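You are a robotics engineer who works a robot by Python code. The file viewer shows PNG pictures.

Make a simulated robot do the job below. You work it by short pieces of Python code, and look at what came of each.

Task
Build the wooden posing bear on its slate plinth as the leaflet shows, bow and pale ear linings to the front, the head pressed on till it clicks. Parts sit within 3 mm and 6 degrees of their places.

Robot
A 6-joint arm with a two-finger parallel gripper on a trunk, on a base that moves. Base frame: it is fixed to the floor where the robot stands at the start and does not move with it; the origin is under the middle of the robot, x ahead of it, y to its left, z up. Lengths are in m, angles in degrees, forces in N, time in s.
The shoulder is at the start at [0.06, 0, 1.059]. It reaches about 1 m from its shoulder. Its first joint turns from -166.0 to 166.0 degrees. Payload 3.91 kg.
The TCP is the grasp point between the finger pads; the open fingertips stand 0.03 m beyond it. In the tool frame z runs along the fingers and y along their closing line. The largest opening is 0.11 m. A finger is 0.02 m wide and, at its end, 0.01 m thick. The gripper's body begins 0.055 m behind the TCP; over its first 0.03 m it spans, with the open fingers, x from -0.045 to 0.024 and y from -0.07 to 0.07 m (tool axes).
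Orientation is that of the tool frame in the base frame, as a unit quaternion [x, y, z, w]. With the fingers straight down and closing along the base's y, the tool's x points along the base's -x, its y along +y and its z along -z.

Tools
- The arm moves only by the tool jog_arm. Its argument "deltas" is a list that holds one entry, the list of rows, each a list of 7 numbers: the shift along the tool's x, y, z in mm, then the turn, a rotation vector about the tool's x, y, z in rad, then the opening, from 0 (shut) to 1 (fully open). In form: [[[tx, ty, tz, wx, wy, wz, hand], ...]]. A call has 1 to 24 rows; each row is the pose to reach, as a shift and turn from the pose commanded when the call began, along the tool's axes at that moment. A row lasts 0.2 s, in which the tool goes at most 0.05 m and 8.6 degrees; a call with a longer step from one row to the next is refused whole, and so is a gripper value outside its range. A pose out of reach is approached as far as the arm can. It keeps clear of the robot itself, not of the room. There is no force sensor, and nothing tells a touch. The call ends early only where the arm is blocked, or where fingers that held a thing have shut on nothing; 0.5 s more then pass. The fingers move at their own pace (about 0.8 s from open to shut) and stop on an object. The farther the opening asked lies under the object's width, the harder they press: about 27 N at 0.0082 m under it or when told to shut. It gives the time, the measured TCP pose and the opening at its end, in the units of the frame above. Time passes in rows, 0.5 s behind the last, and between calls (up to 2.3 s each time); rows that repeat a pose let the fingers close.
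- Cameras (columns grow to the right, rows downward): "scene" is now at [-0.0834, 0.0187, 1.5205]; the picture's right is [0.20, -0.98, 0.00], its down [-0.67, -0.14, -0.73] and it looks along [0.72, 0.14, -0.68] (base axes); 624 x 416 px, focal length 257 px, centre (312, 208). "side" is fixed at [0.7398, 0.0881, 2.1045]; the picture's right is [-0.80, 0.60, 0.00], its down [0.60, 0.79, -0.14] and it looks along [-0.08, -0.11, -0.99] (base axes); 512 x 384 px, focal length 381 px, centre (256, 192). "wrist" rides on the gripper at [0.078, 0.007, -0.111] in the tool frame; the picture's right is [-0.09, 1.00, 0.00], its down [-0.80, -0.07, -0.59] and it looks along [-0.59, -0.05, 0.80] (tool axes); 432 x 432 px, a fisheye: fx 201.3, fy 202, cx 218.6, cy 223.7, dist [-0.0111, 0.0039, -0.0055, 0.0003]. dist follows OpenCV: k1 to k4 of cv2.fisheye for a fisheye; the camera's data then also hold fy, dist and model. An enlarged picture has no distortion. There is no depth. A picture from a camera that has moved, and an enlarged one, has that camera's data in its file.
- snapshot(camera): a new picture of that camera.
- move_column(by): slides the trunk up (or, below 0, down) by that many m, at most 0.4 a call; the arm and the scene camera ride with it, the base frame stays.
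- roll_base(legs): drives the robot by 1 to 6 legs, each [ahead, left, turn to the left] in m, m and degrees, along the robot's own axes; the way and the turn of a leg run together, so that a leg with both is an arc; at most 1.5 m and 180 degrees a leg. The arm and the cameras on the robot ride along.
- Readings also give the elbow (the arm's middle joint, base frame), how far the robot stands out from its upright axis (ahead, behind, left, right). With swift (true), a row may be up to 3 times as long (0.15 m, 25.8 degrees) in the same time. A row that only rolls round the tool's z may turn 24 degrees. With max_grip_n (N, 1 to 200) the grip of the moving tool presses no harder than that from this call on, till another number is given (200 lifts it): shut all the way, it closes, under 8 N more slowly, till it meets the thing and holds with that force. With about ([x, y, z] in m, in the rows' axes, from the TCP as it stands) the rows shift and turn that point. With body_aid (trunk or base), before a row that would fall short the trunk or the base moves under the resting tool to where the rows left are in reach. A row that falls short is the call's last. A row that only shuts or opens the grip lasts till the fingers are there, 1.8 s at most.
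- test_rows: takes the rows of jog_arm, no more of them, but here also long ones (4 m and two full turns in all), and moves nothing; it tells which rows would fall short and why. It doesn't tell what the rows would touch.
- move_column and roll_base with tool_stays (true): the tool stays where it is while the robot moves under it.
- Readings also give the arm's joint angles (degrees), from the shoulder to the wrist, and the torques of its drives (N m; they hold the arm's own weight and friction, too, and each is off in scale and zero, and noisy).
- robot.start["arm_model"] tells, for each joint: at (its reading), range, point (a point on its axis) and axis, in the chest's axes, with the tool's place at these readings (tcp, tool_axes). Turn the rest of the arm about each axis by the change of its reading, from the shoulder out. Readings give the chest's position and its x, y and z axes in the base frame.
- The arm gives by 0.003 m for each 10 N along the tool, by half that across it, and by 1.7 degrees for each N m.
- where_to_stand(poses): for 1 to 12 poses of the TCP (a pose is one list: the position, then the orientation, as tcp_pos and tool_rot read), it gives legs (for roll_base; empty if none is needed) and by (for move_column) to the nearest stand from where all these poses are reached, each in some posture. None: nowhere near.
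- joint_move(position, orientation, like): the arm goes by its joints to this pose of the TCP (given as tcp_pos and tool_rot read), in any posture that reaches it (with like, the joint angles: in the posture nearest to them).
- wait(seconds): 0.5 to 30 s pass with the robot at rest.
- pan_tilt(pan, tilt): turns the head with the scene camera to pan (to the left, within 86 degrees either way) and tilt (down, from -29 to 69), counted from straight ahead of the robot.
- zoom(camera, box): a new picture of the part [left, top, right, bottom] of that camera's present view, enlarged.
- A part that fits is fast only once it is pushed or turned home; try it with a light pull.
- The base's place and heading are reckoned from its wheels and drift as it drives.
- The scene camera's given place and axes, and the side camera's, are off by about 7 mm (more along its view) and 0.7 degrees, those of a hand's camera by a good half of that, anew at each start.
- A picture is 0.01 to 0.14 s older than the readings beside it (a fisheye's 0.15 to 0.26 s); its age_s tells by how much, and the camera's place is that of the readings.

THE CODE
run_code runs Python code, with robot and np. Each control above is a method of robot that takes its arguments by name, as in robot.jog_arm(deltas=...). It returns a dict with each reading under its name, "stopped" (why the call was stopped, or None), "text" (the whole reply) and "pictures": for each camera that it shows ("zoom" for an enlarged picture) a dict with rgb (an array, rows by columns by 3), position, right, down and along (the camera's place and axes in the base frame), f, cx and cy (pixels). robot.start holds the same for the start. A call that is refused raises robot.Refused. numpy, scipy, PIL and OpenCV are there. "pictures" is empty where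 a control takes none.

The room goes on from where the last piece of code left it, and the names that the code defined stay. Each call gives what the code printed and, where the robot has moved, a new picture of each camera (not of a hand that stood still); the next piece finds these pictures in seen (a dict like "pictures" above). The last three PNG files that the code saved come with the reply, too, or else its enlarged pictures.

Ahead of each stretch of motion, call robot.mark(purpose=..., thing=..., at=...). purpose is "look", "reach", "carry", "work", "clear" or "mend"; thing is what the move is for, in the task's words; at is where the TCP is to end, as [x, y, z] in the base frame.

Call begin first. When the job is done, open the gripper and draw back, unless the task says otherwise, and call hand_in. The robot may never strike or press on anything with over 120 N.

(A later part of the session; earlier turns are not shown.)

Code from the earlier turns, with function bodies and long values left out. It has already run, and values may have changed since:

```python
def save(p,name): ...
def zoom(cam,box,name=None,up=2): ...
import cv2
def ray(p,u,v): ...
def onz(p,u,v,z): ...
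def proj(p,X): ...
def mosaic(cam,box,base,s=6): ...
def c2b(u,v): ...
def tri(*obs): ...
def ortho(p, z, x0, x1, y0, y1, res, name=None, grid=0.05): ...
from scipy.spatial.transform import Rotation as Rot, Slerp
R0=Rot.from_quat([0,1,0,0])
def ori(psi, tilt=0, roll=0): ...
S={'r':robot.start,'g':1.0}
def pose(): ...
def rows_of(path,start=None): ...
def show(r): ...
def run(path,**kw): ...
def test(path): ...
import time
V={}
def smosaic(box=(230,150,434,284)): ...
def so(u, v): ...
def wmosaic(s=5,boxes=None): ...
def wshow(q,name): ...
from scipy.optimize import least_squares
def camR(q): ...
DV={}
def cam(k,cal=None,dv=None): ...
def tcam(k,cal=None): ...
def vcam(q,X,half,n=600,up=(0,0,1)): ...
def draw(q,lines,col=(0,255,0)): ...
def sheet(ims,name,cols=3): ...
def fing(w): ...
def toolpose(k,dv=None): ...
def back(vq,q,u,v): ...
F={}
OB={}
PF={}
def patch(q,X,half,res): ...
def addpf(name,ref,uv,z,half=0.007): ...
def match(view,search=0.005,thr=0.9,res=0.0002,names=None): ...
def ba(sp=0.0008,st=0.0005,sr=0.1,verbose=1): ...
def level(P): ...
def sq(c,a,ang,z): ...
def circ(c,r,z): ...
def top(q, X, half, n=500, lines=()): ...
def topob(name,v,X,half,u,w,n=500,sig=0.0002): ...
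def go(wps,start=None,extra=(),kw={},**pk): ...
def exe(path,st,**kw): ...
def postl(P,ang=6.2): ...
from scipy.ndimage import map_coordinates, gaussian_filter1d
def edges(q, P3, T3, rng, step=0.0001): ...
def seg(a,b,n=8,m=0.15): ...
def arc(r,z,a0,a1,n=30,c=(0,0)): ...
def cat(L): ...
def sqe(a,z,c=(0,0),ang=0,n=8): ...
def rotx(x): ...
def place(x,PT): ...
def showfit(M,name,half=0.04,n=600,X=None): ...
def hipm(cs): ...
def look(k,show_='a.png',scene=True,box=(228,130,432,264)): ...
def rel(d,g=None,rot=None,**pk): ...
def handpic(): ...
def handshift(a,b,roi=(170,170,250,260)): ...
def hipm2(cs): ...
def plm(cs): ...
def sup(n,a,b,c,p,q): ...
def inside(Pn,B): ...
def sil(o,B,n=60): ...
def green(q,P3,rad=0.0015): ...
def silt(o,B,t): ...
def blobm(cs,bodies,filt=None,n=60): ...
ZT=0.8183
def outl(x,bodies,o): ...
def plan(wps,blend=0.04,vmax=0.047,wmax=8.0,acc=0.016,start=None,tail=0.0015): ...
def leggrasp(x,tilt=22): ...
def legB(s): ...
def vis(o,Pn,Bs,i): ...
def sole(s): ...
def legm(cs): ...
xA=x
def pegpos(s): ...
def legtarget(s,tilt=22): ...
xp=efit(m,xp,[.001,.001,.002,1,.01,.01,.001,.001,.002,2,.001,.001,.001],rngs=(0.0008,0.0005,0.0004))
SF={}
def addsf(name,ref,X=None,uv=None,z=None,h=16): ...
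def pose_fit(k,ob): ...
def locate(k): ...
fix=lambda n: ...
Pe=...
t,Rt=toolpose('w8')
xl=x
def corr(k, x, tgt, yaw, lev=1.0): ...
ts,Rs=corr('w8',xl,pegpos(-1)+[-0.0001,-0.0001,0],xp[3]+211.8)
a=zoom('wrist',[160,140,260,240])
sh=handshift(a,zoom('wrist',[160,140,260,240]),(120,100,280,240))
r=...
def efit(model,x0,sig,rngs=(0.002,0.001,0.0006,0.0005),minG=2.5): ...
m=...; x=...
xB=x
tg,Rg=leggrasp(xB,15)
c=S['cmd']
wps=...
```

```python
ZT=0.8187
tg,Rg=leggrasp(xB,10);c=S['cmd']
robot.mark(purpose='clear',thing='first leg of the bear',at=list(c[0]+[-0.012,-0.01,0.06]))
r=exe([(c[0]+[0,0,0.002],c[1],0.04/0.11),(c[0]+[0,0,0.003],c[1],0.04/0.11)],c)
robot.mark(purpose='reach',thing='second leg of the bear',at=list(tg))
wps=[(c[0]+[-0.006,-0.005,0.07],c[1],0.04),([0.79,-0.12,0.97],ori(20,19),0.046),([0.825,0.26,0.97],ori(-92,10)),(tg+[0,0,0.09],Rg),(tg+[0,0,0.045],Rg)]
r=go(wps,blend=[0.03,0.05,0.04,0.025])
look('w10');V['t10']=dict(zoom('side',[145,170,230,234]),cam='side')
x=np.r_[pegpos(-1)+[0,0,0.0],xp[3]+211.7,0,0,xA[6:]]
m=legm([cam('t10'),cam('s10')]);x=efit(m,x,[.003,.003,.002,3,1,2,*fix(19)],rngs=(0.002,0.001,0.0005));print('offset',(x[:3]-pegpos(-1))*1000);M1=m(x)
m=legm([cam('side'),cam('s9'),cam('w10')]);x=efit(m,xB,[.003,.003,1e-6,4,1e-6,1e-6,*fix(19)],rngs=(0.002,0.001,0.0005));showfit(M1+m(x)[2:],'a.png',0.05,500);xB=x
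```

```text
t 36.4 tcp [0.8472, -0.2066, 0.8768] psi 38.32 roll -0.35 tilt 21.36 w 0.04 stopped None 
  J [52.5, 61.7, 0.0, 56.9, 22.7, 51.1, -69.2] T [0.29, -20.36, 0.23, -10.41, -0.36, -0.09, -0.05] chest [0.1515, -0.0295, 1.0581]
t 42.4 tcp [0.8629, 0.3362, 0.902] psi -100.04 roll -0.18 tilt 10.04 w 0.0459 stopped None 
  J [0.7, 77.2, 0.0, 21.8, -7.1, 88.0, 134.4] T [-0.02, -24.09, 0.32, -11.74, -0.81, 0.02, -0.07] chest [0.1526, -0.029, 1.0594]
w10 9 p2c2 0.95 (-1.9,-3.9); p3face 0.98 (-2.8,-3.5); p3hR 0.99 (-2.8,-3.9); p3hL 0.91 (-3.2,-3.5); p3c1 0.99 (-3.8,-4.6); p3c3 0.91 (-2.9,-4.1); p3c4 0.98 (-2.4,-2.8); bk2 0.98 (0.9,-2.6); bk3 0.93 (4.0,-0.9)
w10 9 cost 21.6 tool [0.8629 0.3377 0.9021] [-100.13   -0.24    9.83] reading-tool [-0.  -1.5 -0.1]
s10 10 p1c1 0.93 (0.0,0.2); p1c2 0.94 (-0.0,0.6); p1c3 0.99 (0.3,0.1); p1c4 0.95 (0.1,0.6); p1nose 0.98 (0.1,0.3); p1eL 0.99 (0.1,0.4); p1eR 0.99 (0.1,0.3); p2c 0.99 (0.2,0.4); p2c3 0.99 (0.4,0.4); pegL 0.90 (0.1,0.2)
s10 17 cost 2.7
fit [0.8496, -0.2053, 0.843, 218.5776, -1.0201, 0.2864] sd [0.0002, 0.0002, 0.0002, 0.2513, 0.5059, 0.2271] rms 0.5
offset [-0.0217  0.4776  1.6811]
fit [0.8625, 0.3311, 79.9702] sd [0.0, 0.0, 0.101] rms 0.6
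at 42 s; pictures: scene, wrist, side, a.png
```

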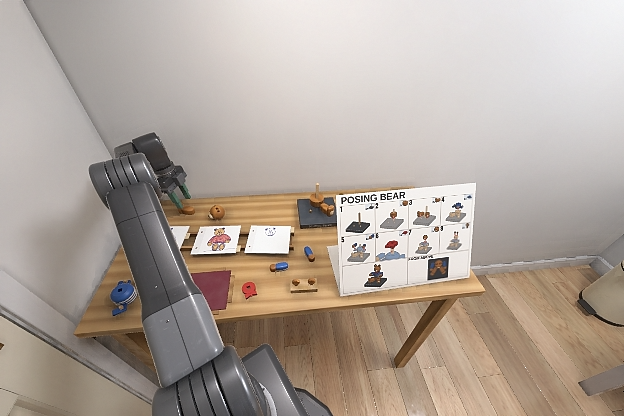

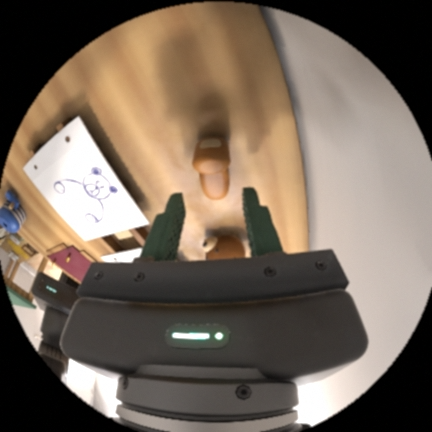

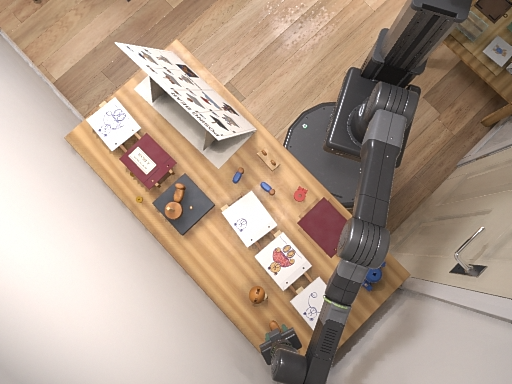

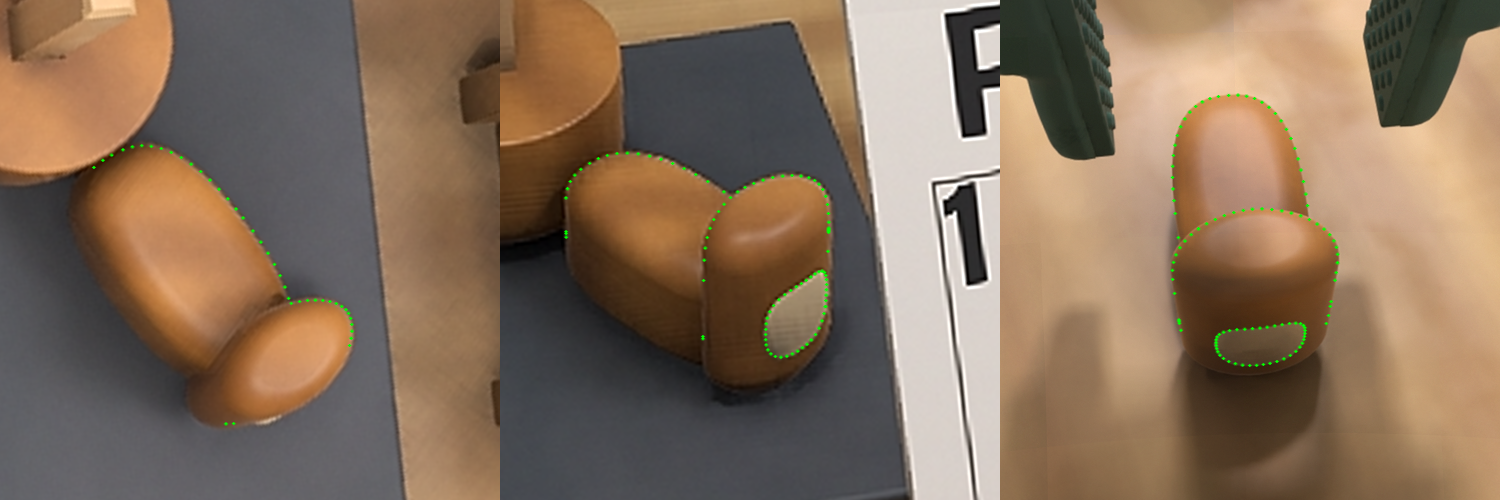

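```python
for k in [k for k in OB if k[1] in('s5','s6','s8','s9')or k[0] in('bk3',)]:del OB[k]
t0=time.time();ba(sp=0.0012,st=0.0007,sr=0.25,verbose=0);print(time.time()-t0,toolpose('w10')[0],{k:F[k] for k in('pegL','pegR','post')})
m=plm([(cam('w4'),'pflrbo'),(cam('w5'),'pflrbo'),(cam('w6'),'pflr'),(cam('w2'),'pro'),(cam('side'),'prbo'),(cam('s2'),'bo')])
xp=efit(m,xp,[.001,.001,.002,1,1e-6,1e-6,.001,.001,.002,2,.001,.001,.001],rngs=(0.0008,0.0005,0.0004))
def resf():
    addsf('tP','s2',xp[:3]+rotx(xp).apply([-xp[12],0.035,-0.01]));addsf('tR','s2',xp[:3]+rotx(xp).apply([-xp[12],-0.035,-0.01]));addsf('tC','s2',xp[:3]+rotx(xp).apply([-xp[12],xp[10],-0.01]));addsf('tB','s2',xp[:3]+rotx(xp).apply([xp[11],xp[10],0]),h=10);addsf('tB2','s2',xp[:3]+rotx(xp).apply([xp[11],-xp[10],0]),h=8)
    addsf('lP','s2',uv=(820,243),z=1.05);addsf('l5','s2',uv=(806,478),z=0.955);addsf('lb','s2',uv=(1010,700),z=0.86)
resf();locate('s9')
m=legm([cam('side'),cam('s9'),cam('w10')]);xB=efit(m,xB,[.003,.003,.001,4,1e-6,1e-6,*fix(19)],rngs=(0.001,0.0005))
tg,Rg=leggrasp(xB,10);tt,Rr=legtarget(1,10)
r=go([(tg,Rg,0.04)],start=toolpose('w10'),extra=[0],tail=0)
if 0.024<r['width']<0.032:
    robot.mark(purpose='carry',thing='second leg of the bear',at=list(tt))
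    r=go([(tg+[-0.012,-0.005,0.10],Rg),([0.81,0.2,0.96],ori(-85,10)),([0.81,-0.09,0.96],Rr),(tt+[-0.003,0.002,0.055],Rr),(tt+[0,0,0.018],Rr)],blend=[0.04,0.05,0.03,0.02])
    look('w11');p=zoom('scene',[265,165,369,234],'b.png')
```

```text
cost 116.9 431
wrist [ 2.07  4.29  2.33 -0.   -0.18 -0.13] +- [0.31 0.25 0.4  0.06 0.08 0.08]
scene [14.33 -3.1  -4.84 -1.25 -0.14  0.01] +- [1.5  1.53 1.64 0.12 0.15 0.13]
side [  8.74 -12.35   0.55   0.12   0.06  -0.36] +- [3.28 2.85 1.4  0.13 0.15 0.07]
3.2957468032836914 [0.8626 0.3365 0.9021] {'pegL': array([ 0.8428, -0.1475,  0.8543]), 'pegR': array([ 0.8495, -0.2062,  0.8541]), 'post': array([ 0.8943, -0.1721,  0.9426])}
fit [0.8936, -0.1715, 0.8419, 6.1665, 0.0473, 0.0295, 0.0125, 32.0264, 0.0743, 0.0383, 0.1103] sd [0.0001, 0.0, 0.0001, 0.0189, 0.0001, 0.0] rms 0.33
s9 4 cost 0.4
fit [0.8622, 0.3302, 0.8191, 79.8908] sd [0.0, 0.0001, 0.0001, 0.1011] rms 0.61
t 44.8 tcp [0.8618, 0.3327, 0.8554] psi -100.08 roll 0.15 tilt 10.00 w 0.0271 stopped None 
  J [0.9, 79.9, 0.0, 23.6, -7.4, 83.1, 134.9] T [1.27, -22.75, 0.26, -10.18, -0.76, 0.14, -0.05] chest [0.1525, -0.0291, 1.0594]
t 49.5 tcp [0.8406, -0.149, 0.8952] psi -25.52 roll -0.20 tilt 10.04 w 0.0271 stopped None 
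  J [40.9, 57.9, 0.0, 64.6, -4.7, 48.0, 21.8] T [-0.35, -19.78, 0.34, -9.58, -0.73, -0.16, 0.02] chest [0.1529, -0.0312, 1.058]
Traceback (most recent call last):
  File "code42", line 15, in <module>
    look('w11');p=zoom('scene',[265,165,369,234],'b.png')
    ~~~~^^^^^^^
  File "code28", line 18, in look
    V[k]=wmosaic(boxes=[(max(6,min(l,381)),max(6,t)) for l,t in ALLB]);match(k);locate(k)
                                                                       ~~~~~^^^
  File "code21", line 17, in match
    qr=cam(ref);X=onz(qr,*OB[(f,ref)][0],F[f][2]);T=patch(qr,X,half,res);I=patch(q,X,half+search,res);OB.pop((f,view),None)
                          ~~^^^^^^^^^
KeyError: ('bk3', 'side')
at 50 s; pictures: scene, wrist, side, 761_zoom.png, 762_zoom.png, 763_zoom.png
```

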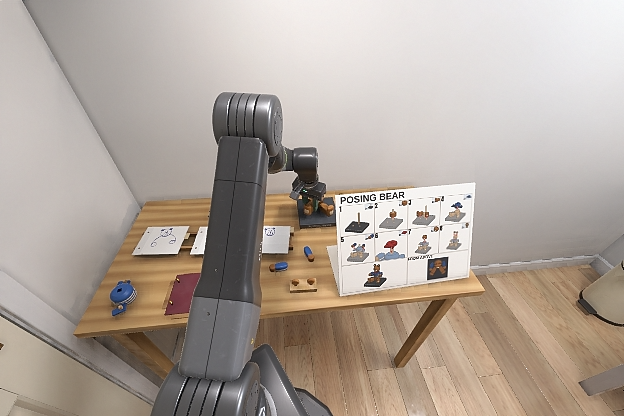

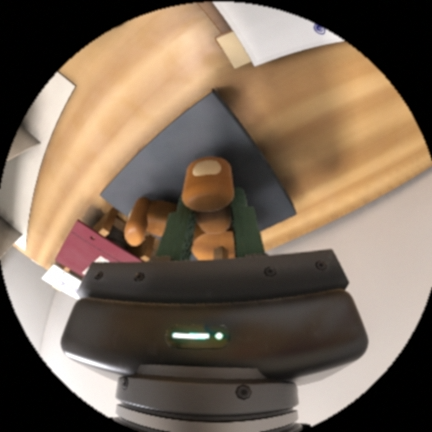

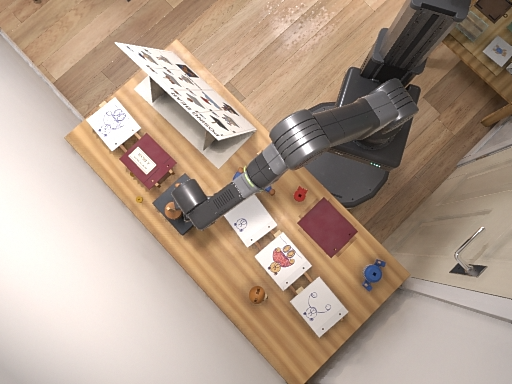

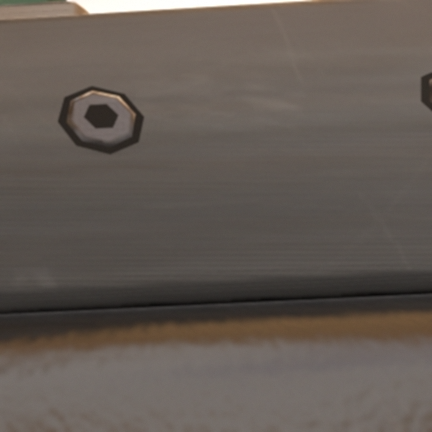

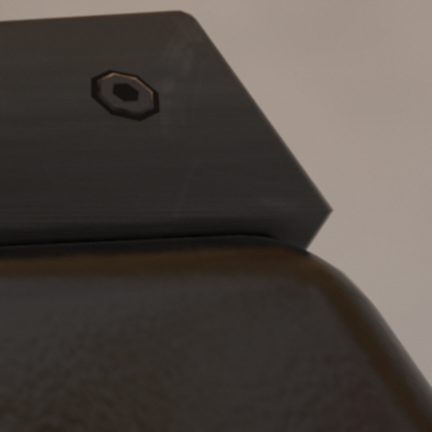

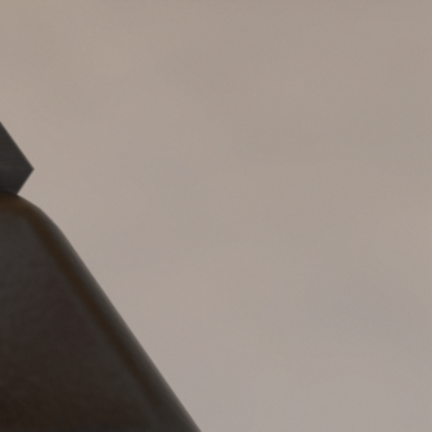

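```python
for f in('bk3','pegL','pegR'):PF.pop(f,None)
def plinth_edges(q):
    o=rotx(xp).inv().apply(q['position']-xp[:3]);hw,bk,fr=xp[10:13];L=[];zb=ZT-xp[2]
    for a,b,ins in(([-fr,hw],[-fr,-hw],o[0]>-fr),([bk,hw],[bk,-hw],o[0]<bk),([-fr,hw],[bk,hw],o[1]<hw),([-fr,-hw],[bk,-hw],o[1]>-hw)):
        if ins:L.append(seg([*a,-.0005],[*b,-.0005],24,.04))
    P3,T3=place(xp,cat(L))
    # keep points with slate inside and wood outside
    c=xp[:3]+rotx(xp).apply([(bk-fr)/2,0,0]);n=np.cross(T3,[0,0,1]);n*=np.sign(((P3-c)*n).sum(1))[:,None]
    col=lambda X:(lambda uv:np.stack([map_coordinates(q['rgb'][...,j],[uv[:,1],uv[:,0]],order=0,output=float) for j in range(3)],-1))(proj(q,X))
    ci,co=col(P3-0.003*n),col(P3+0.003*n);ok=(ci[:,2]>ci[:,0]*0.9)&(ci[:,1]<ci[:,2]*1.08)&(co[:,0]>co[:,2]*1.3)
    return P3[ok],T3[ok]
def refine(k):
    ob=[(F[f],*OB[(f,a)]) for f,a in OB if a==k];P3,T3=plinth_edges(cam(k))
    for rg in(0.0012,0.0006):
        e,n,g,kk=edges(cam(k),P3,T3,rg)
        def res(d):
            c=cam(k,None,d);r=[d/np.r_[[0.0012]*3,[np.radians(0.25)]*3],(toolpose(k,d)[0]-V[k]['tcp'])/0.0007]
            for X,uv,s in ob:
                w=(proj(c,X)[0]-uv)/s;r.append(w/(1+(np.linalg.norm(w)/1.5)**2)**0.35)
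            w=((proj(c,P3)-e)*n).sum(1)/kk/0.0003;r.append(w/(1+w**2)**0.35);return np.concatenate(r)
        s=least_squares(res,DV[k],x_scale=1e-3);DV[k]=s.x
    t,Rt=toolpose(k);print(k,'edges',len(P3),'cost %.1f'%s.cost,'tool',t,np.round((Rt*R0.inv()).as_euler('ZXY',degrees=True)*[1,1,-1],2),'reading-tool',np.round((V[k]['tcp']-t)*1000,1))
look('w11',None);refine('w11')
t,Rt=toolpose('w11')
x=np.r_[pegpos(1)+[0,0,0.018],xp[3]+148.2,0,0,xA[6:]]
for it in range(2):
    m=legm([cam('w11'),cam('s11')]);x=efit(m,x,[.003,.003,.002,3,1,2,*fix(19)],rngs=(0.002,0.001,0.0005))
showfit(m(x),'a.png',0.04,600);xl=x
print('offset',(x[:3]-pegpos(1))*1000,x[3]-xp[3]-148.2,'in tool',Rt.inv().apply(x[:3]+rotx(x).apply([-0.002,0,0.0158])-t))
```

```text
w11 2 p1c3 0.99 (0.1,-0.0); lab4 0.99 (0.9,-3.0)
w11 2 cost 0.7 tool [ 0.8406 -0.1489  0.8953] [-25.5   -0.04  10.07] reading-tool [-0.  -0.1 -0.1]
s11 5 p1c1 0.94 (-0.4,0.3); p1c3 0.99 (0.4,0.1); p1nose 0.96 (0.1,0.3); p1eL 0.98 (0.1,0.4); p1eR 0.97 (0.1,0.3)
s11 10 cost 1.3
w11 edges 16 cost 3.4 tool [ 0.8407 -0.1485  0.8945] [-25.53  -0.23  10.18] reading-tool [-0.1 -0.5  0.7]
fit [0.8419, -0.1489, 0.8601, 154.6664, -0.0522, 0.1781] sd [0.0001, 0.0001, 0.0001, 0.1374, 0.3009, 0.1141] rms 0.53
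fit [0.8419, -0.1489, 0.8601, 154.7119, 0.0799, 0.1658] sd [0.0001, 0.0001, 0.0001, 0.1342, 0.3478, 0.1092] rms 0.52
offset [-1.4732 -1.6035 18.1852] 0.3454025672012051 in tool [0.0001 0.0003 0.0189]
at 50 s; pictures: a.png
```

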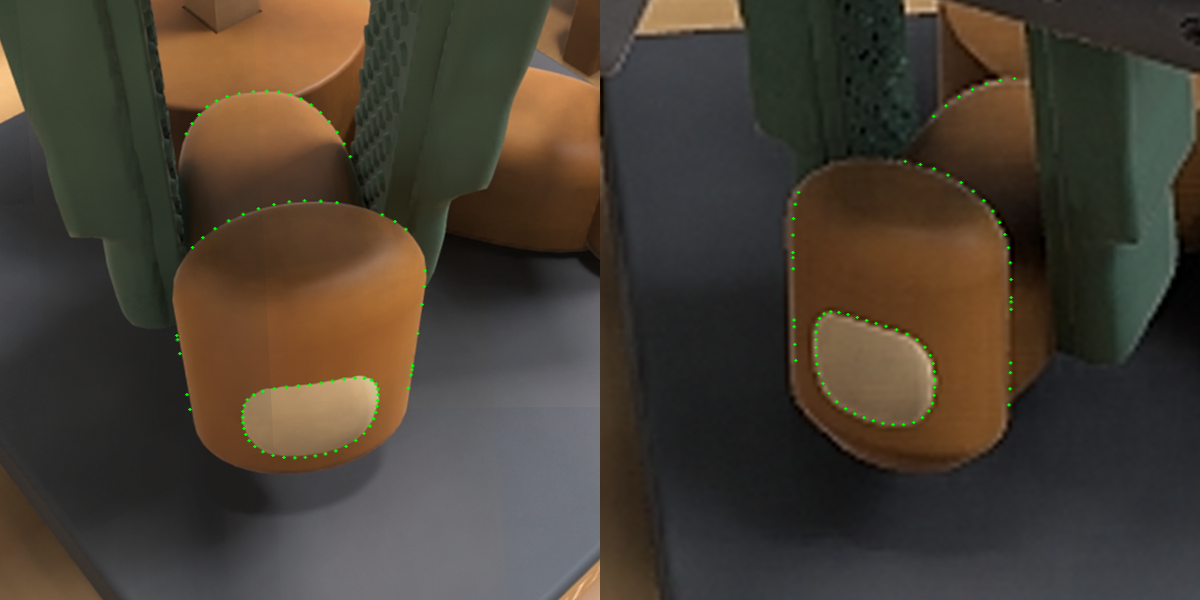

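```python
t11,R11=toolpose('w11')
def carry(x,k0,k1):
    t0,Ra=toolpose(k0);t1,Rb=toolpose(k1);dR=Rb*Ra.inv();y=x.copy();y[:3]=t1+dR.apply(x[:3]-t0);y[3:6]=(dR*rotx(x)).as_euler('ZXY',degrees=True);y[3]=x[3]+(y[3]-x[3]+180)%360-180;return y
r=rel([0.0011,0.0003,-0.003],vmax=0.003,acc=0.004)
look('w12',None);refine('w12')
x=carry(xl,'w11','w12');print('by hand cam',(x[:3]-pegpos(1))*1000,x[3:6])
m=legm([cam('s12')]);xs=efit(m,x,[.0005,.003,.0005,1e-6,1e-6,1e-6,*fix(19)],rngs=(0.001,0.0005));print('scene',(xs[:3]-pegpos(1))*1000);showfit(m(xs),'a.png',0.04,300)
```

```text
t 50.2 tcp [0.8417, -0.1483, 0.8925] psi -25.52 roll -0.20 tilt 10.04 w 0.0271 stopped None 
  J [40.8, 58.3, 0.0, 64.3, -4.7, 47.9, 21.9] T [-0.55, -19.23, 0.18, -10.12, -0.75, -0.16, 0.04] chest [0.153, -0.0312, 1.058]
w12 2 p1c3 0.99 (1.0,-0.4); lab4 0.90 (0.5,1.0)
w12 2 cost 2.2 tool [ 0.8414 -0.1473  0.8932] [-25.45  -0.33   9.97] reading-tool [ 0.3 -1.  -0.7]
s12 5 p1c1 0.94 (-0.4,0.2); p1c3 0.99 (0.4,0.1); p1nose 0.96 (0.1,0.3); p1eL 0.97 (0.1,0.3); p1eR 0.97 (0.1,0.3)
s12 10 cost 1.3
w12 edges 14 cost 3.6 tool [ 0.8413 -0.1472  0.8929] [-25.45  -0.24  10.11] reading-tool [ 0.4 -1.1 -0.4]
by hand cam [-0.8612 -0.2522 16.5108] [154.7848   0.0906   0.0937]
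fit [0.8419, -0.148, 0.8579] sd [0.0004, 0.0001, 0.0003] rms 0.42
scene [-1.5129 -0.6279 15.9511]
at 50 s; pictures: scene, wrist, side, a.png
```

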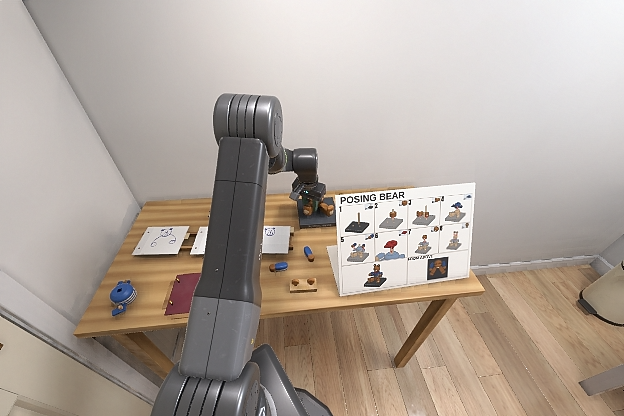

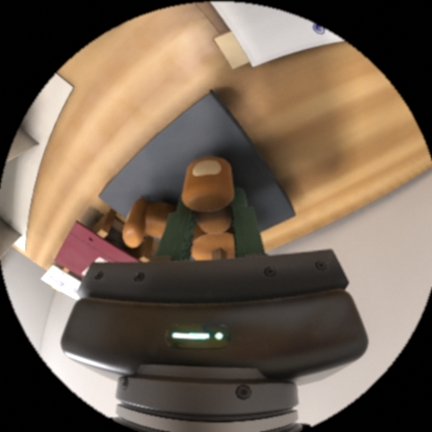

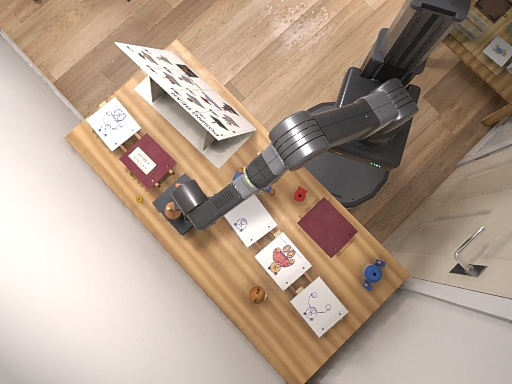

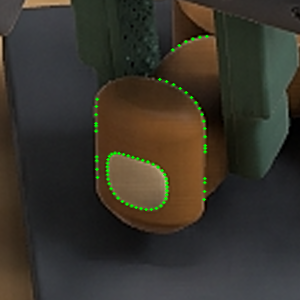

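```python
a=zoom('wrist',[160,140,260,240]);z0=S['r']['tcp_pos'][2];c=S['cmd']
r=go([(c[0]+[0.0005,0.0002,-0.002],c[1]),(c[0]+[0.0005,0.0002,-0.009],c[1])],vmax=0.003,acc=0.004,blend=0.001)
sh=handshift(a,zoom('wrist',[160,140,260,240]),(120,100,280,240));print(sh,z0-r['tcp_pos'][2])
if z0-r['tcp_pos'][2]>0.007 and abs(sh[1])<4:
    r=rel([0,0,-0.0075],vmax=0.004,acc=0.004);print(handshift(a,zoom('wrist',[160,140,260,240]),(120,100,280,240)),z0-r['tcp_pos'][2])
p=zoom('scene',[265,165,369,234],'b.png',1)
V['s13']=smosaic((80,170,386,372));match('s13',0.003);locate('s13')
T0=onz(cam('side'),*so(195,616),0.862);print(T0)
sheet([top(cam('side'),T0,0.07,700),vcam(cam('s13'),T0-[0,0,0.02],0.07,700)['rgb']],'a.png')
```

```text
t 51.2 tcp [0.8419, -0.1481, 0.8839] psi -25.53 roll -0.22 tilt 9.93 w 0.0271 stopped None 
  J [40.8, 59.2, 0.0, 64.2, -4.8, 47.2, 22.1] T [0.48, -19.87, 0.21, -10.41, -0.65, -0.21, -0.06] chest [0.1529, -0.0312, 1.058]
(0, 0, 0.99) 0.008599999999999941
t 52.1 tcp [0.843, -0.1466, 0.8784] psi -25.53 roll -0.22 tilt 9.93 w 0.0271 stopped None 
  J [40.7, 59.7, 0.0, 64.1, -4.8, 46.8, 22.1] T [-0.02, -16.63, 0.41, -8.29, -0.38, -0.32, -0.03] chest [0.1532, -0.0314, 1.0591]
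(0, 0, 0.98) 0.014100000000000001
s13 15 p1c1 0.94 (-0.4,0.2); p1c3 0.99 (0.3,0.2); p1nose 0.97 (0.1,0.4); p1eL 0.97 (0.1,0.4); p1eR 0.98 (0.1,0.4); p2c2 0.98 (-0.2,0.5); p2c4 0.94 (-0.2,0.6); p3face 0.98 (-0.3,0.4); p3hR 0.99 (-0.2,0.3); p3hL 0.99 (-0.3,0.2); p3c1 0.99 (-0.3,-0.1); p3c2 0.99 (-0.8,-0.2); p3c3 0.99 (0.4,0.7); p3c4 0.99 (-0.3,0.4); bk2 0.97 (1.0,0.2)
s13 21 cost 7.4
[0.5034 0.3844 0.862 ]
at 52 s; pictures: scene, wrist, side, b.png, a.png
```

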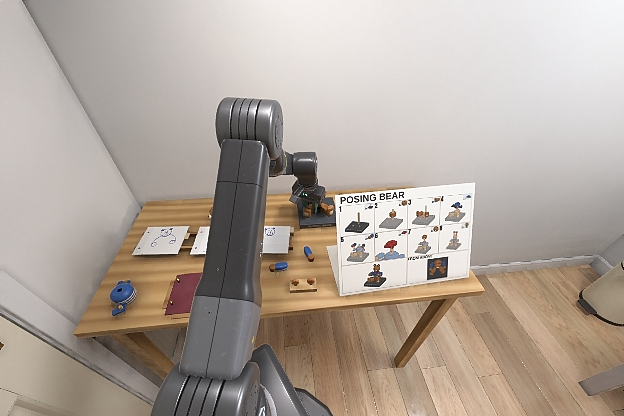

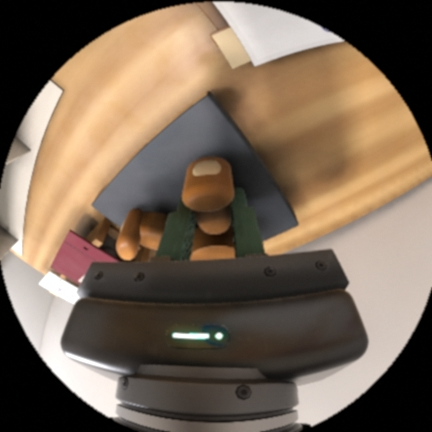

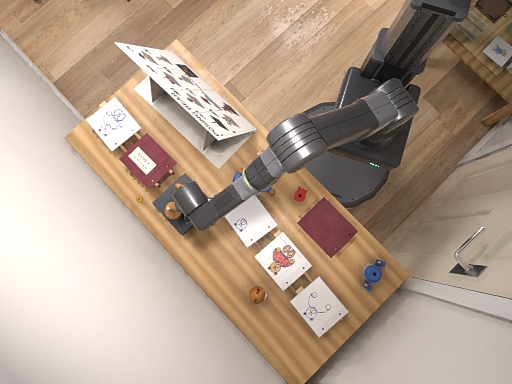

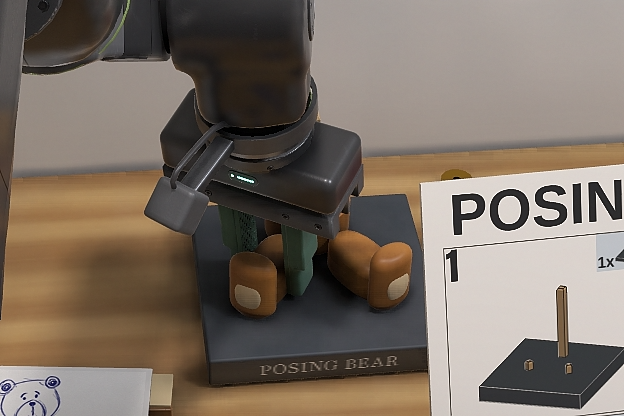

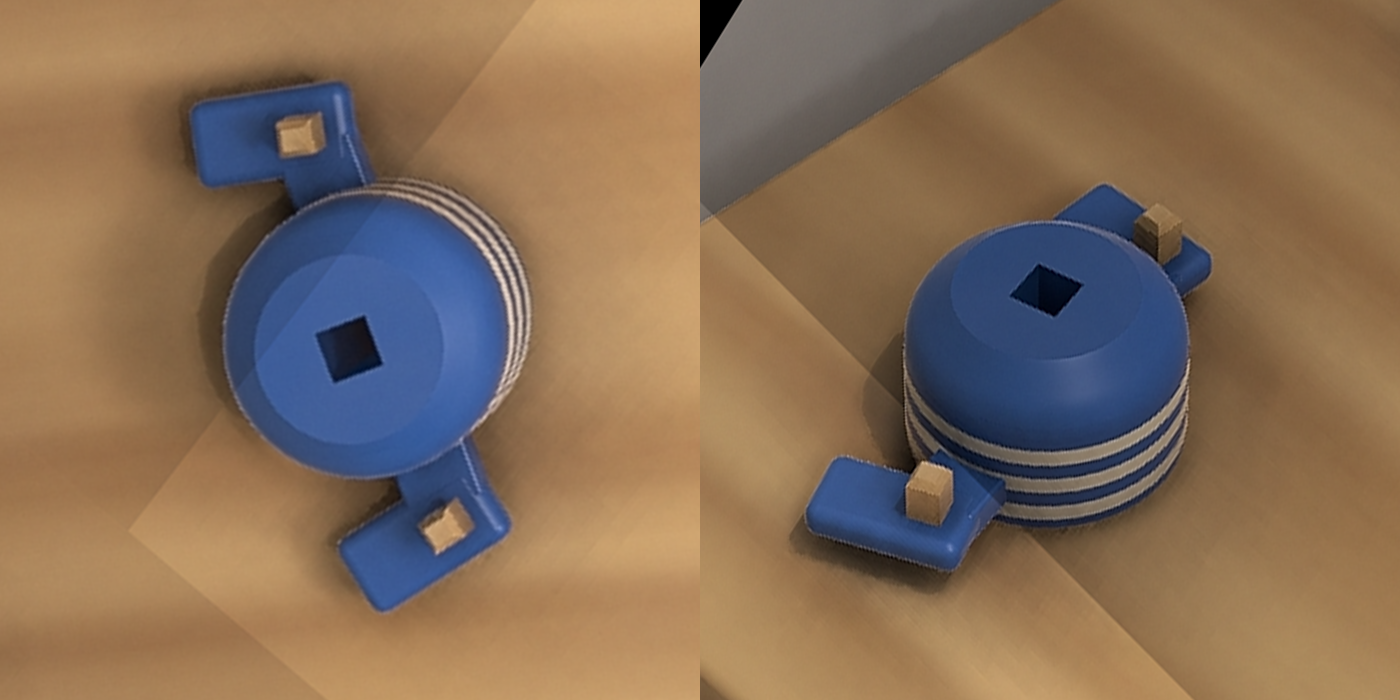

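```python
AM=robot.start['arm_model']
def fk(J,r=None):
    r=r or S['r'];C=np.array(r['chest axes']).T;c0=np.array(r['chest position']);R=np.eye(3);t=np.zeros(3);out=[]
    for j in range(7):
        p=np.array(AM['point'][j]);a=np.array(AM['axis'][j]);out.append((c0+C@(R@p+t),C@R@a))
        Rj=Rot.from_rotvec(a*np.radians(J[j]-AM['at'][j])).as_matrix();t=R@(p-Rj@p)+t;R=R@Rj
    return out,c0+C@(R@np.array(AM['tcp'])+t),C@R@np.array(AM['tool_axes']).T
def ik(p,Rt,J0=None):
    J0=np.array(J0 if J0 is not None else S['r']['joint angles'],float)
    def res(J):
        _,t,R=fk(J);return np.r_[(t-p)*10,(Rot.from_matrix(R)*Rt.inv()).as_rotvec(),J[2]]
    return least_squares(res,J0).x
o,t,R=fk(S['r']['joint angles']);print(t,o[5],o[4])
V['tmp']=dict(zoom('side',[150,165,250,240]),cam='side')
W=o[5][0];im1=top(cam('tmp'),W,0.13,650,[[W-0.13*o[5][1],W+0.13*o[5][1]],circ(W,0.05,W[2]),circ(W,0.1,W[2])])
V['tmp2']=dict(zoom('side',[392,215,512,305]),cam='side')
p=zoom('scene',[0,200,200,416]);V['tmp3']=dict(p,cam='scene')
sheet([im1,cv2.resize(V['tmp2']['rgb'],(867,650))],'a.png')
sheet([cv2.resize(robot.snapshot(camera='scene')['pictures']['scene']['rgb'][:,:250],(500,832)),cv2.resize(V['w8']['rgb'][1000:1416,1750:2160],(820,832))],'b.png')
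```

```text
[ 0.8447 -0.1471  0.8787] (array([ 0.8129, -0.1312,  1.0806]), array([ 0.0639,  0.9956, -0.0686])) (array([ 0.6152, -0.044 ,  1.2128]), array([ 0.8248, -0.0915, -0.5581]))
at 52 s; pictures: a.png, b.png
```

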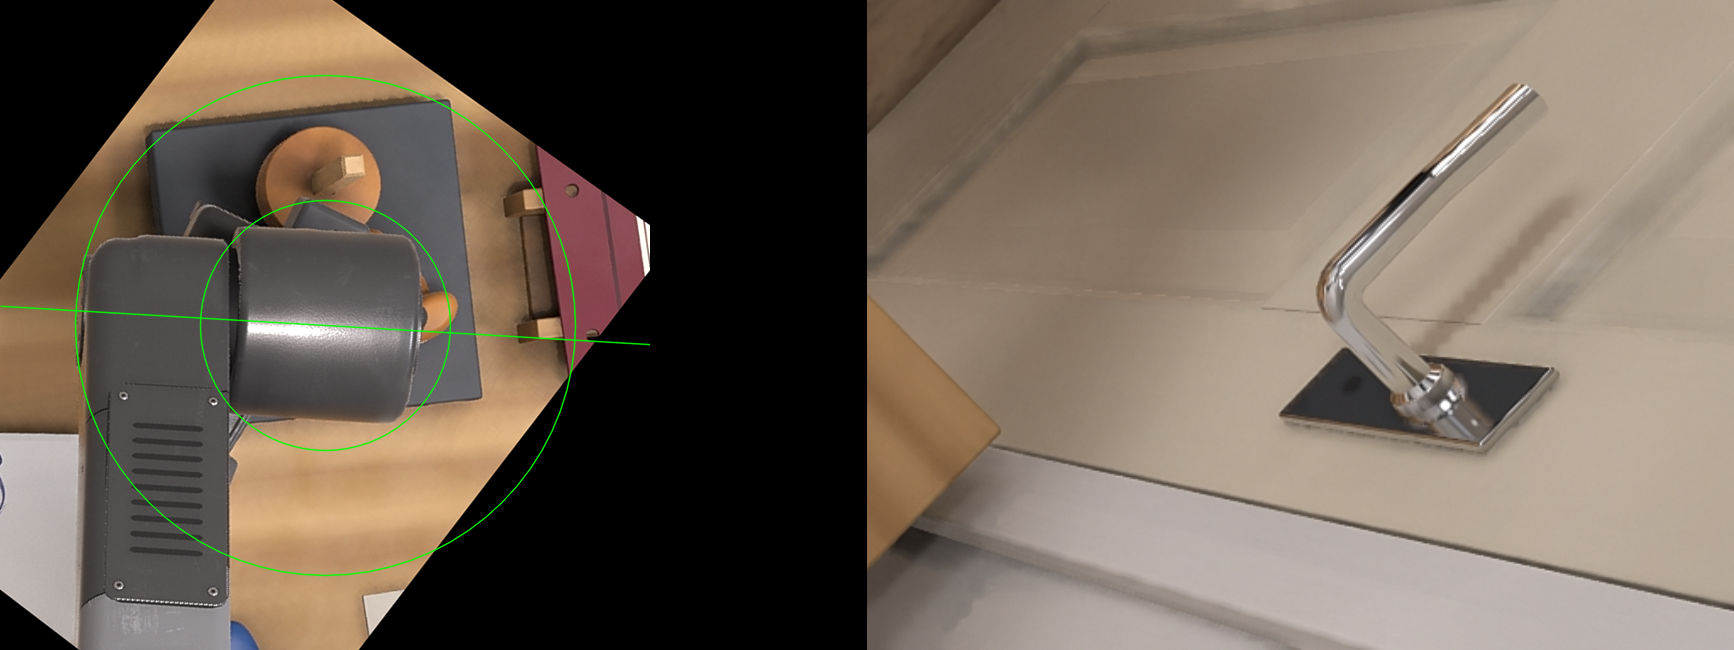

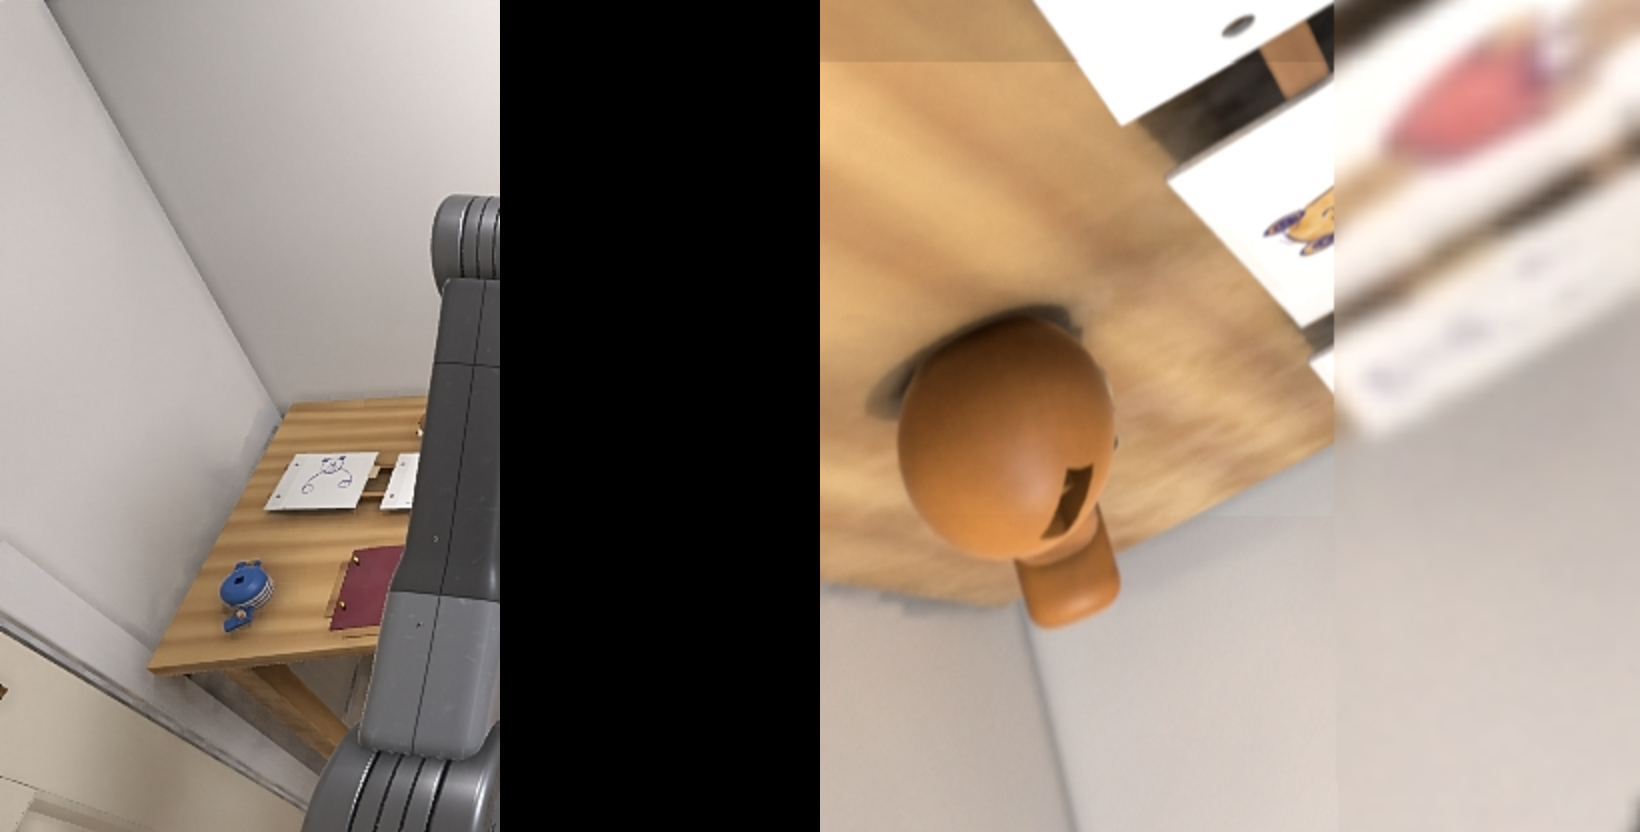

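```python
V['tmp4']=dict(robot.snapshot(camera='scene')['pictures']['scene'],cam='scene')
def tri2(*obs):
    A=np.zeros((2,2));b=np.zeros(2)
    for p,u,v in obs:
        o,d=ray(p,u,v);d=d[:2]/np.linalg.norm(d[:2]);Pm=np.eye(2)-np.outer(d,d);A+=Pm;b+=Pm@o[:2]
    return np.linalg.solve(A,b)
nL=np.array([-np.sin(0.106),np.cos(0.106)]);nB=np.array([np.cos(0.106),np.sin(0.106)])
k=512/867;sc=cam('tmp4');sd=cam('tmp2')
for n,X in (('corner',tri2((sc,75,95),(cam('w8'),1876,1415))),('frame inner',tri2((sc,1,311),(sd,833*k,602*k))),('frame outer',tri2((sc,3,272),(sd,433*k,622*k))),('table left',onz(cam('side'),*so(122,711),ZT)[:2]),('table back',onz(cam('side'),*so(500,131),ZT)[:2])):
    print(n,X,'left',X@nL,'back',X@nB)
def torm(cs,parts='hcps'):
    def m(x):
        h,rt,lat,fw,ph,pa=x[6:12];L=[]
        if 'h' in parts:L+=[sqe(0.0107,h)]
        if 'c' in parts:L+=[arc(rt,h,0,350,36)]
        if 'p' in parts:L+=[sqe(0.0047,ph,(-fw,s*lat),-s*pa,4) for s in(1,-1)]
        return [(q,*place(x,cat(L))) for q in cs]
    return m
v=vcam(cam('s13'),T0-[0,0,0.02],0.07,700);tv=lambda u,w:proj(cam('side'),[T0[0]+0.07-w*0.0002,T0[1]+0.07-u*0.0002,T0[2]])[0]
Hh_=tri((v,347,290),(cam('side'),*tv(350,349)));P1=tri((v,458,213),(cam('side'),*tv(294,138)));P2=tri((v,228,474),(cam('side'),*tv(441,530)));print(Hh_,P1,P2)
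d=P1[0]-P2[0];yaw=np.degrees(np.arctan2(d[1],d[0]))-90
m=torm([cam('side'),cam('s13')]);xT=efit(m,[*Hh_[0][:2],ZT,yaw,0,0,Hh_[0][2]-ZT,0.0187,np.linalg.norm(d)/2,0,P1[0][2]-ZT,12],[.002,.002,1e-6,2,1e-6,1e-6,.002,.001,.001,.001,.002,2],rngs=(0.0008,0.0005),minG=1);showfit(m(xT),'a.png',0.06,500)
def armpts(p,Rt,J0=None):
    J=ik(p,Rt,J0);o,_,_=fk(J);W,a=o[5];e1=np.cross(a,[0,0,1]);e1/=np.linalg.norm(e1);e2=np.cross(a,e1);t=np.linspace(0,6.28,24)[:,None]
    Pn=np.vstack([W+s*a+r_*(np.cos(t)*e1+np.sin(t)*e2) for s,r_ in((0.096,0.034),(-0.038,0.039))]+[p+Rt.apply([[x,y,z] for x in(-.026,.026) for y in(-.062,.062) for z in(-.055,-.11)]+[[x,y,z] for x in(.065,.11) for y in(-.007,.03) for z in(-.1,-.145)])])
    print('J',np.round(J,1),'left %.3f back %.3f'%((Pn[:,:2]@nL).max(),(Pn[:,:2]@nB).max()),Pn[(Pn[:,:2]@nL).argmax()]);return Pn
for tl in(0,10,20):
    Rg=ori(yaw+90,tl);armpts(xT[:3]+[0,0,0.022]-Rg.apply([0,0,0.02]),Rg)
```

```text
corner [0.9326 0.5703] left 0.4683807604300573 back 0.9877122537059381
frame inner [0.3816 0.5065] left 0.4633205669428201 back 0.4330377944360911
frame outer [0.4349 0.5006] left 0.45174914735513255 back 0.4854327276264872
table left [0.4008 0.4684] left 0.42335798288298143 back 0.44810348261297245
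table back [0.9751 0.0889] left -0.014789007956582546 back 0.9789888507600636
(array([0.5031, 0.3851, 0.8589]), [0.0001, 0.0001]) (array([0.5429, 0.4001, 0.8446]), [0.0001, 0.0001]) (array([0.4633, 0.3704, 0.8439]), [0.0, 0.0])
fit [0.503, 0.3852, -69.701, 0.0399, 0.0189, 0.0424, -0.0, 0.0259, 12.0367] sd [0.0, 0.0001, 0.1111, 0.0001, 0.0, 0.0001] rms 0.5
J [-25.3  49.4   0.   91.6  -0.2  39.   39.4] left 0.414 back 0.595 [0.437  0.4628 1.0657]
J [-28.2  47.9   0.  100.1 -16.   25.4  56.1] left 0.393 back 0.569 [0.4931 0.4477 0.9191]
J [-26.3  47.8   0.  111.5 -68.6  13.9 106.4] left 0.390 back 0.555 [0.4802 0.4429 0.9201]
at 52 s; pictures: a.png
```

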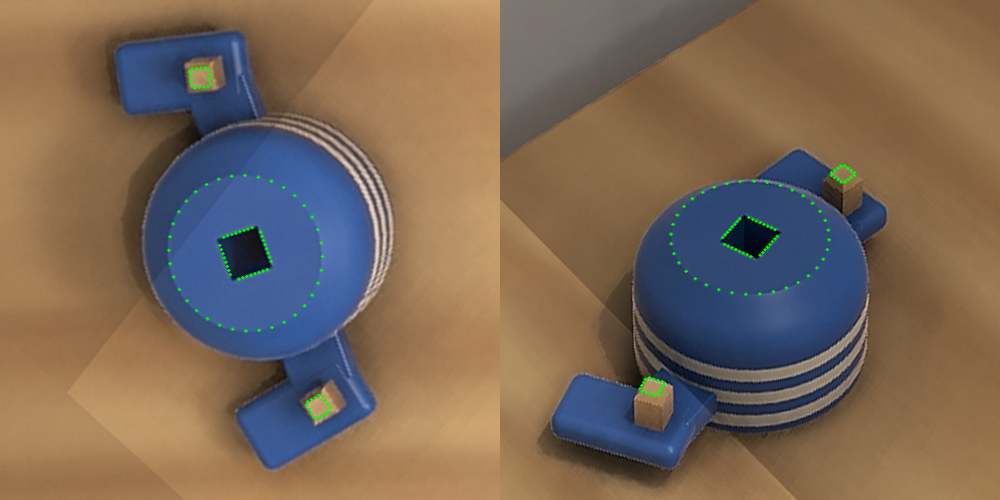

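```python
for k in('tmp','tmp2','tmp3','tmp4'):V.pop(k)
c=S['cmd'];Rg=ori(xT[3]+90);tg=xT[:3]+[0,0,0.038]
robot.mark(purpose='clear',thing='second leg of the bear',at=list(c[0]+[-0.005,0.003,0.07]))
r=exe([(c[0]+[0,0,0.0015],c[1],0.04/0.11),(c[0]+[0,0,0.003],c[1],0.04/0.11)],c);print('offset',r['tcp_pos']-S['cmd'][0])
robot.mark(purpose='reach',thing='torso of the bear',at=list(tg))
r=go([(c[0]+[-0.006,0.003,0.075],c[1],0.04),([0.70,0.06,0.97],ori(-5,5),0.06),(tg+[0,0,0.09],Rg,0.076),(tg,Rg,0.072)],blend=[0.035,0.08,0.04],start=pose(),tail=0.003,extra=[0])
print('offset',r['tcp_pos']-S['cmd'][0])
P=F['post'].copy();Rr=ori(96.2);tt=np.r_[P[:2],P[2]+0.038+0.008]
if 0.05<r['width']<0.062:
    robot.mark(purpose='carry',thing='torso of the bear',at=[P[0],P[1],0.913])
    r=go([(tg+[0.005,-0.01,0.10],Rg),([0.70,0.11,1.02],ori(58)),(tt+[0,0,0.04],Rr),(tt,Rr)],blend=[0.05,0.1,0.03])
    print('offset',r['tcp_pos']-S['cmd'][0])
    look('w14');refine('w14')
    t,Rt=toolpose('w14');x=np.r_[t-[0,0,0.038],6.2,0,0,xT[6:]]
    sheet([vcam(cam('s14'),t-[0,0,0.03],0.09,800)['rgb']],'b.png')
```

```text
t 53.1 tcp [0.8433, -0.1468, 0.8782] psi -25.64 roll -0.21 tilt 9.93 w 0.0399 stopped None 
  J [40.8, 59.7, 0.0, 64.1, -4.7, 46.9, 22.0] T [-0.01, -19.83, 0.45, -9.36, -0.64, -0.18, 0.01] chest [0.1526, -0.0307, 1.0581]
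offset [-0.0002 -0.0007 -0.0017]
t 58.4 tcp [0.5009, 0.3848, 0.8586] psi 20.62 roll -0.02 tilt 0.11 w 0.0553 stopped None 
  J [-25.2, 49.5, 0.0, 91.9, -0.1, 38.4, 39.0] T [0.73, -14.96, 0.41, -5.99, -0.54, -0.14, -0.02] chest [0.1515, -0.0297, 1.0591]
offset [-0.0021 -0.0004  0.0019]
t 62.9 tcp [0.8933, -0.1742, 0.9912] psi 96.49 roll -0.32 tilt -0.02 w 0.0553 stopped None 
  J [43.4, 63.1, 0.0, 35.2, 0.0, 81.4, -105.6] T [0.29, -22.09, 0.26, -12.74, -0.74, 0.04, 0.02] chest [0.1532, -0.0321, 1.06]
offset [-0.001  -0.0021  0.0026]
w14 6 p1c1 0.97 (3.5,-2.8); p1c3 0.98 (3.0,-3.0); nut 0.99 (2.8,-2.4); bk4 0.93 (3.1,-3.2); lab4 0.96 (2.6,-2.1); lab5 0.97 (2.9,-2.1)
w14 6 cost 8.2 tool [ 0.8932 -0.1736  0.9903] [96.43 -0.23  0.3 ] reading-tool [ 0.1 -0.6  0.9]
s14 2 p1c1 0.97 (-0.4,0.1); p1c3 0.99 (0.5,0.2)
s14 8 cost 1.7
w14 edges 43 cost 10.1 tool [ 0.8932 -0.1736  0.9901] [96.44 -0.2   0.28] reading-tool [ 0.1 -0.6  1.1]
at 63 s; pictures: scene, wrist, side, a.png, b.png
```

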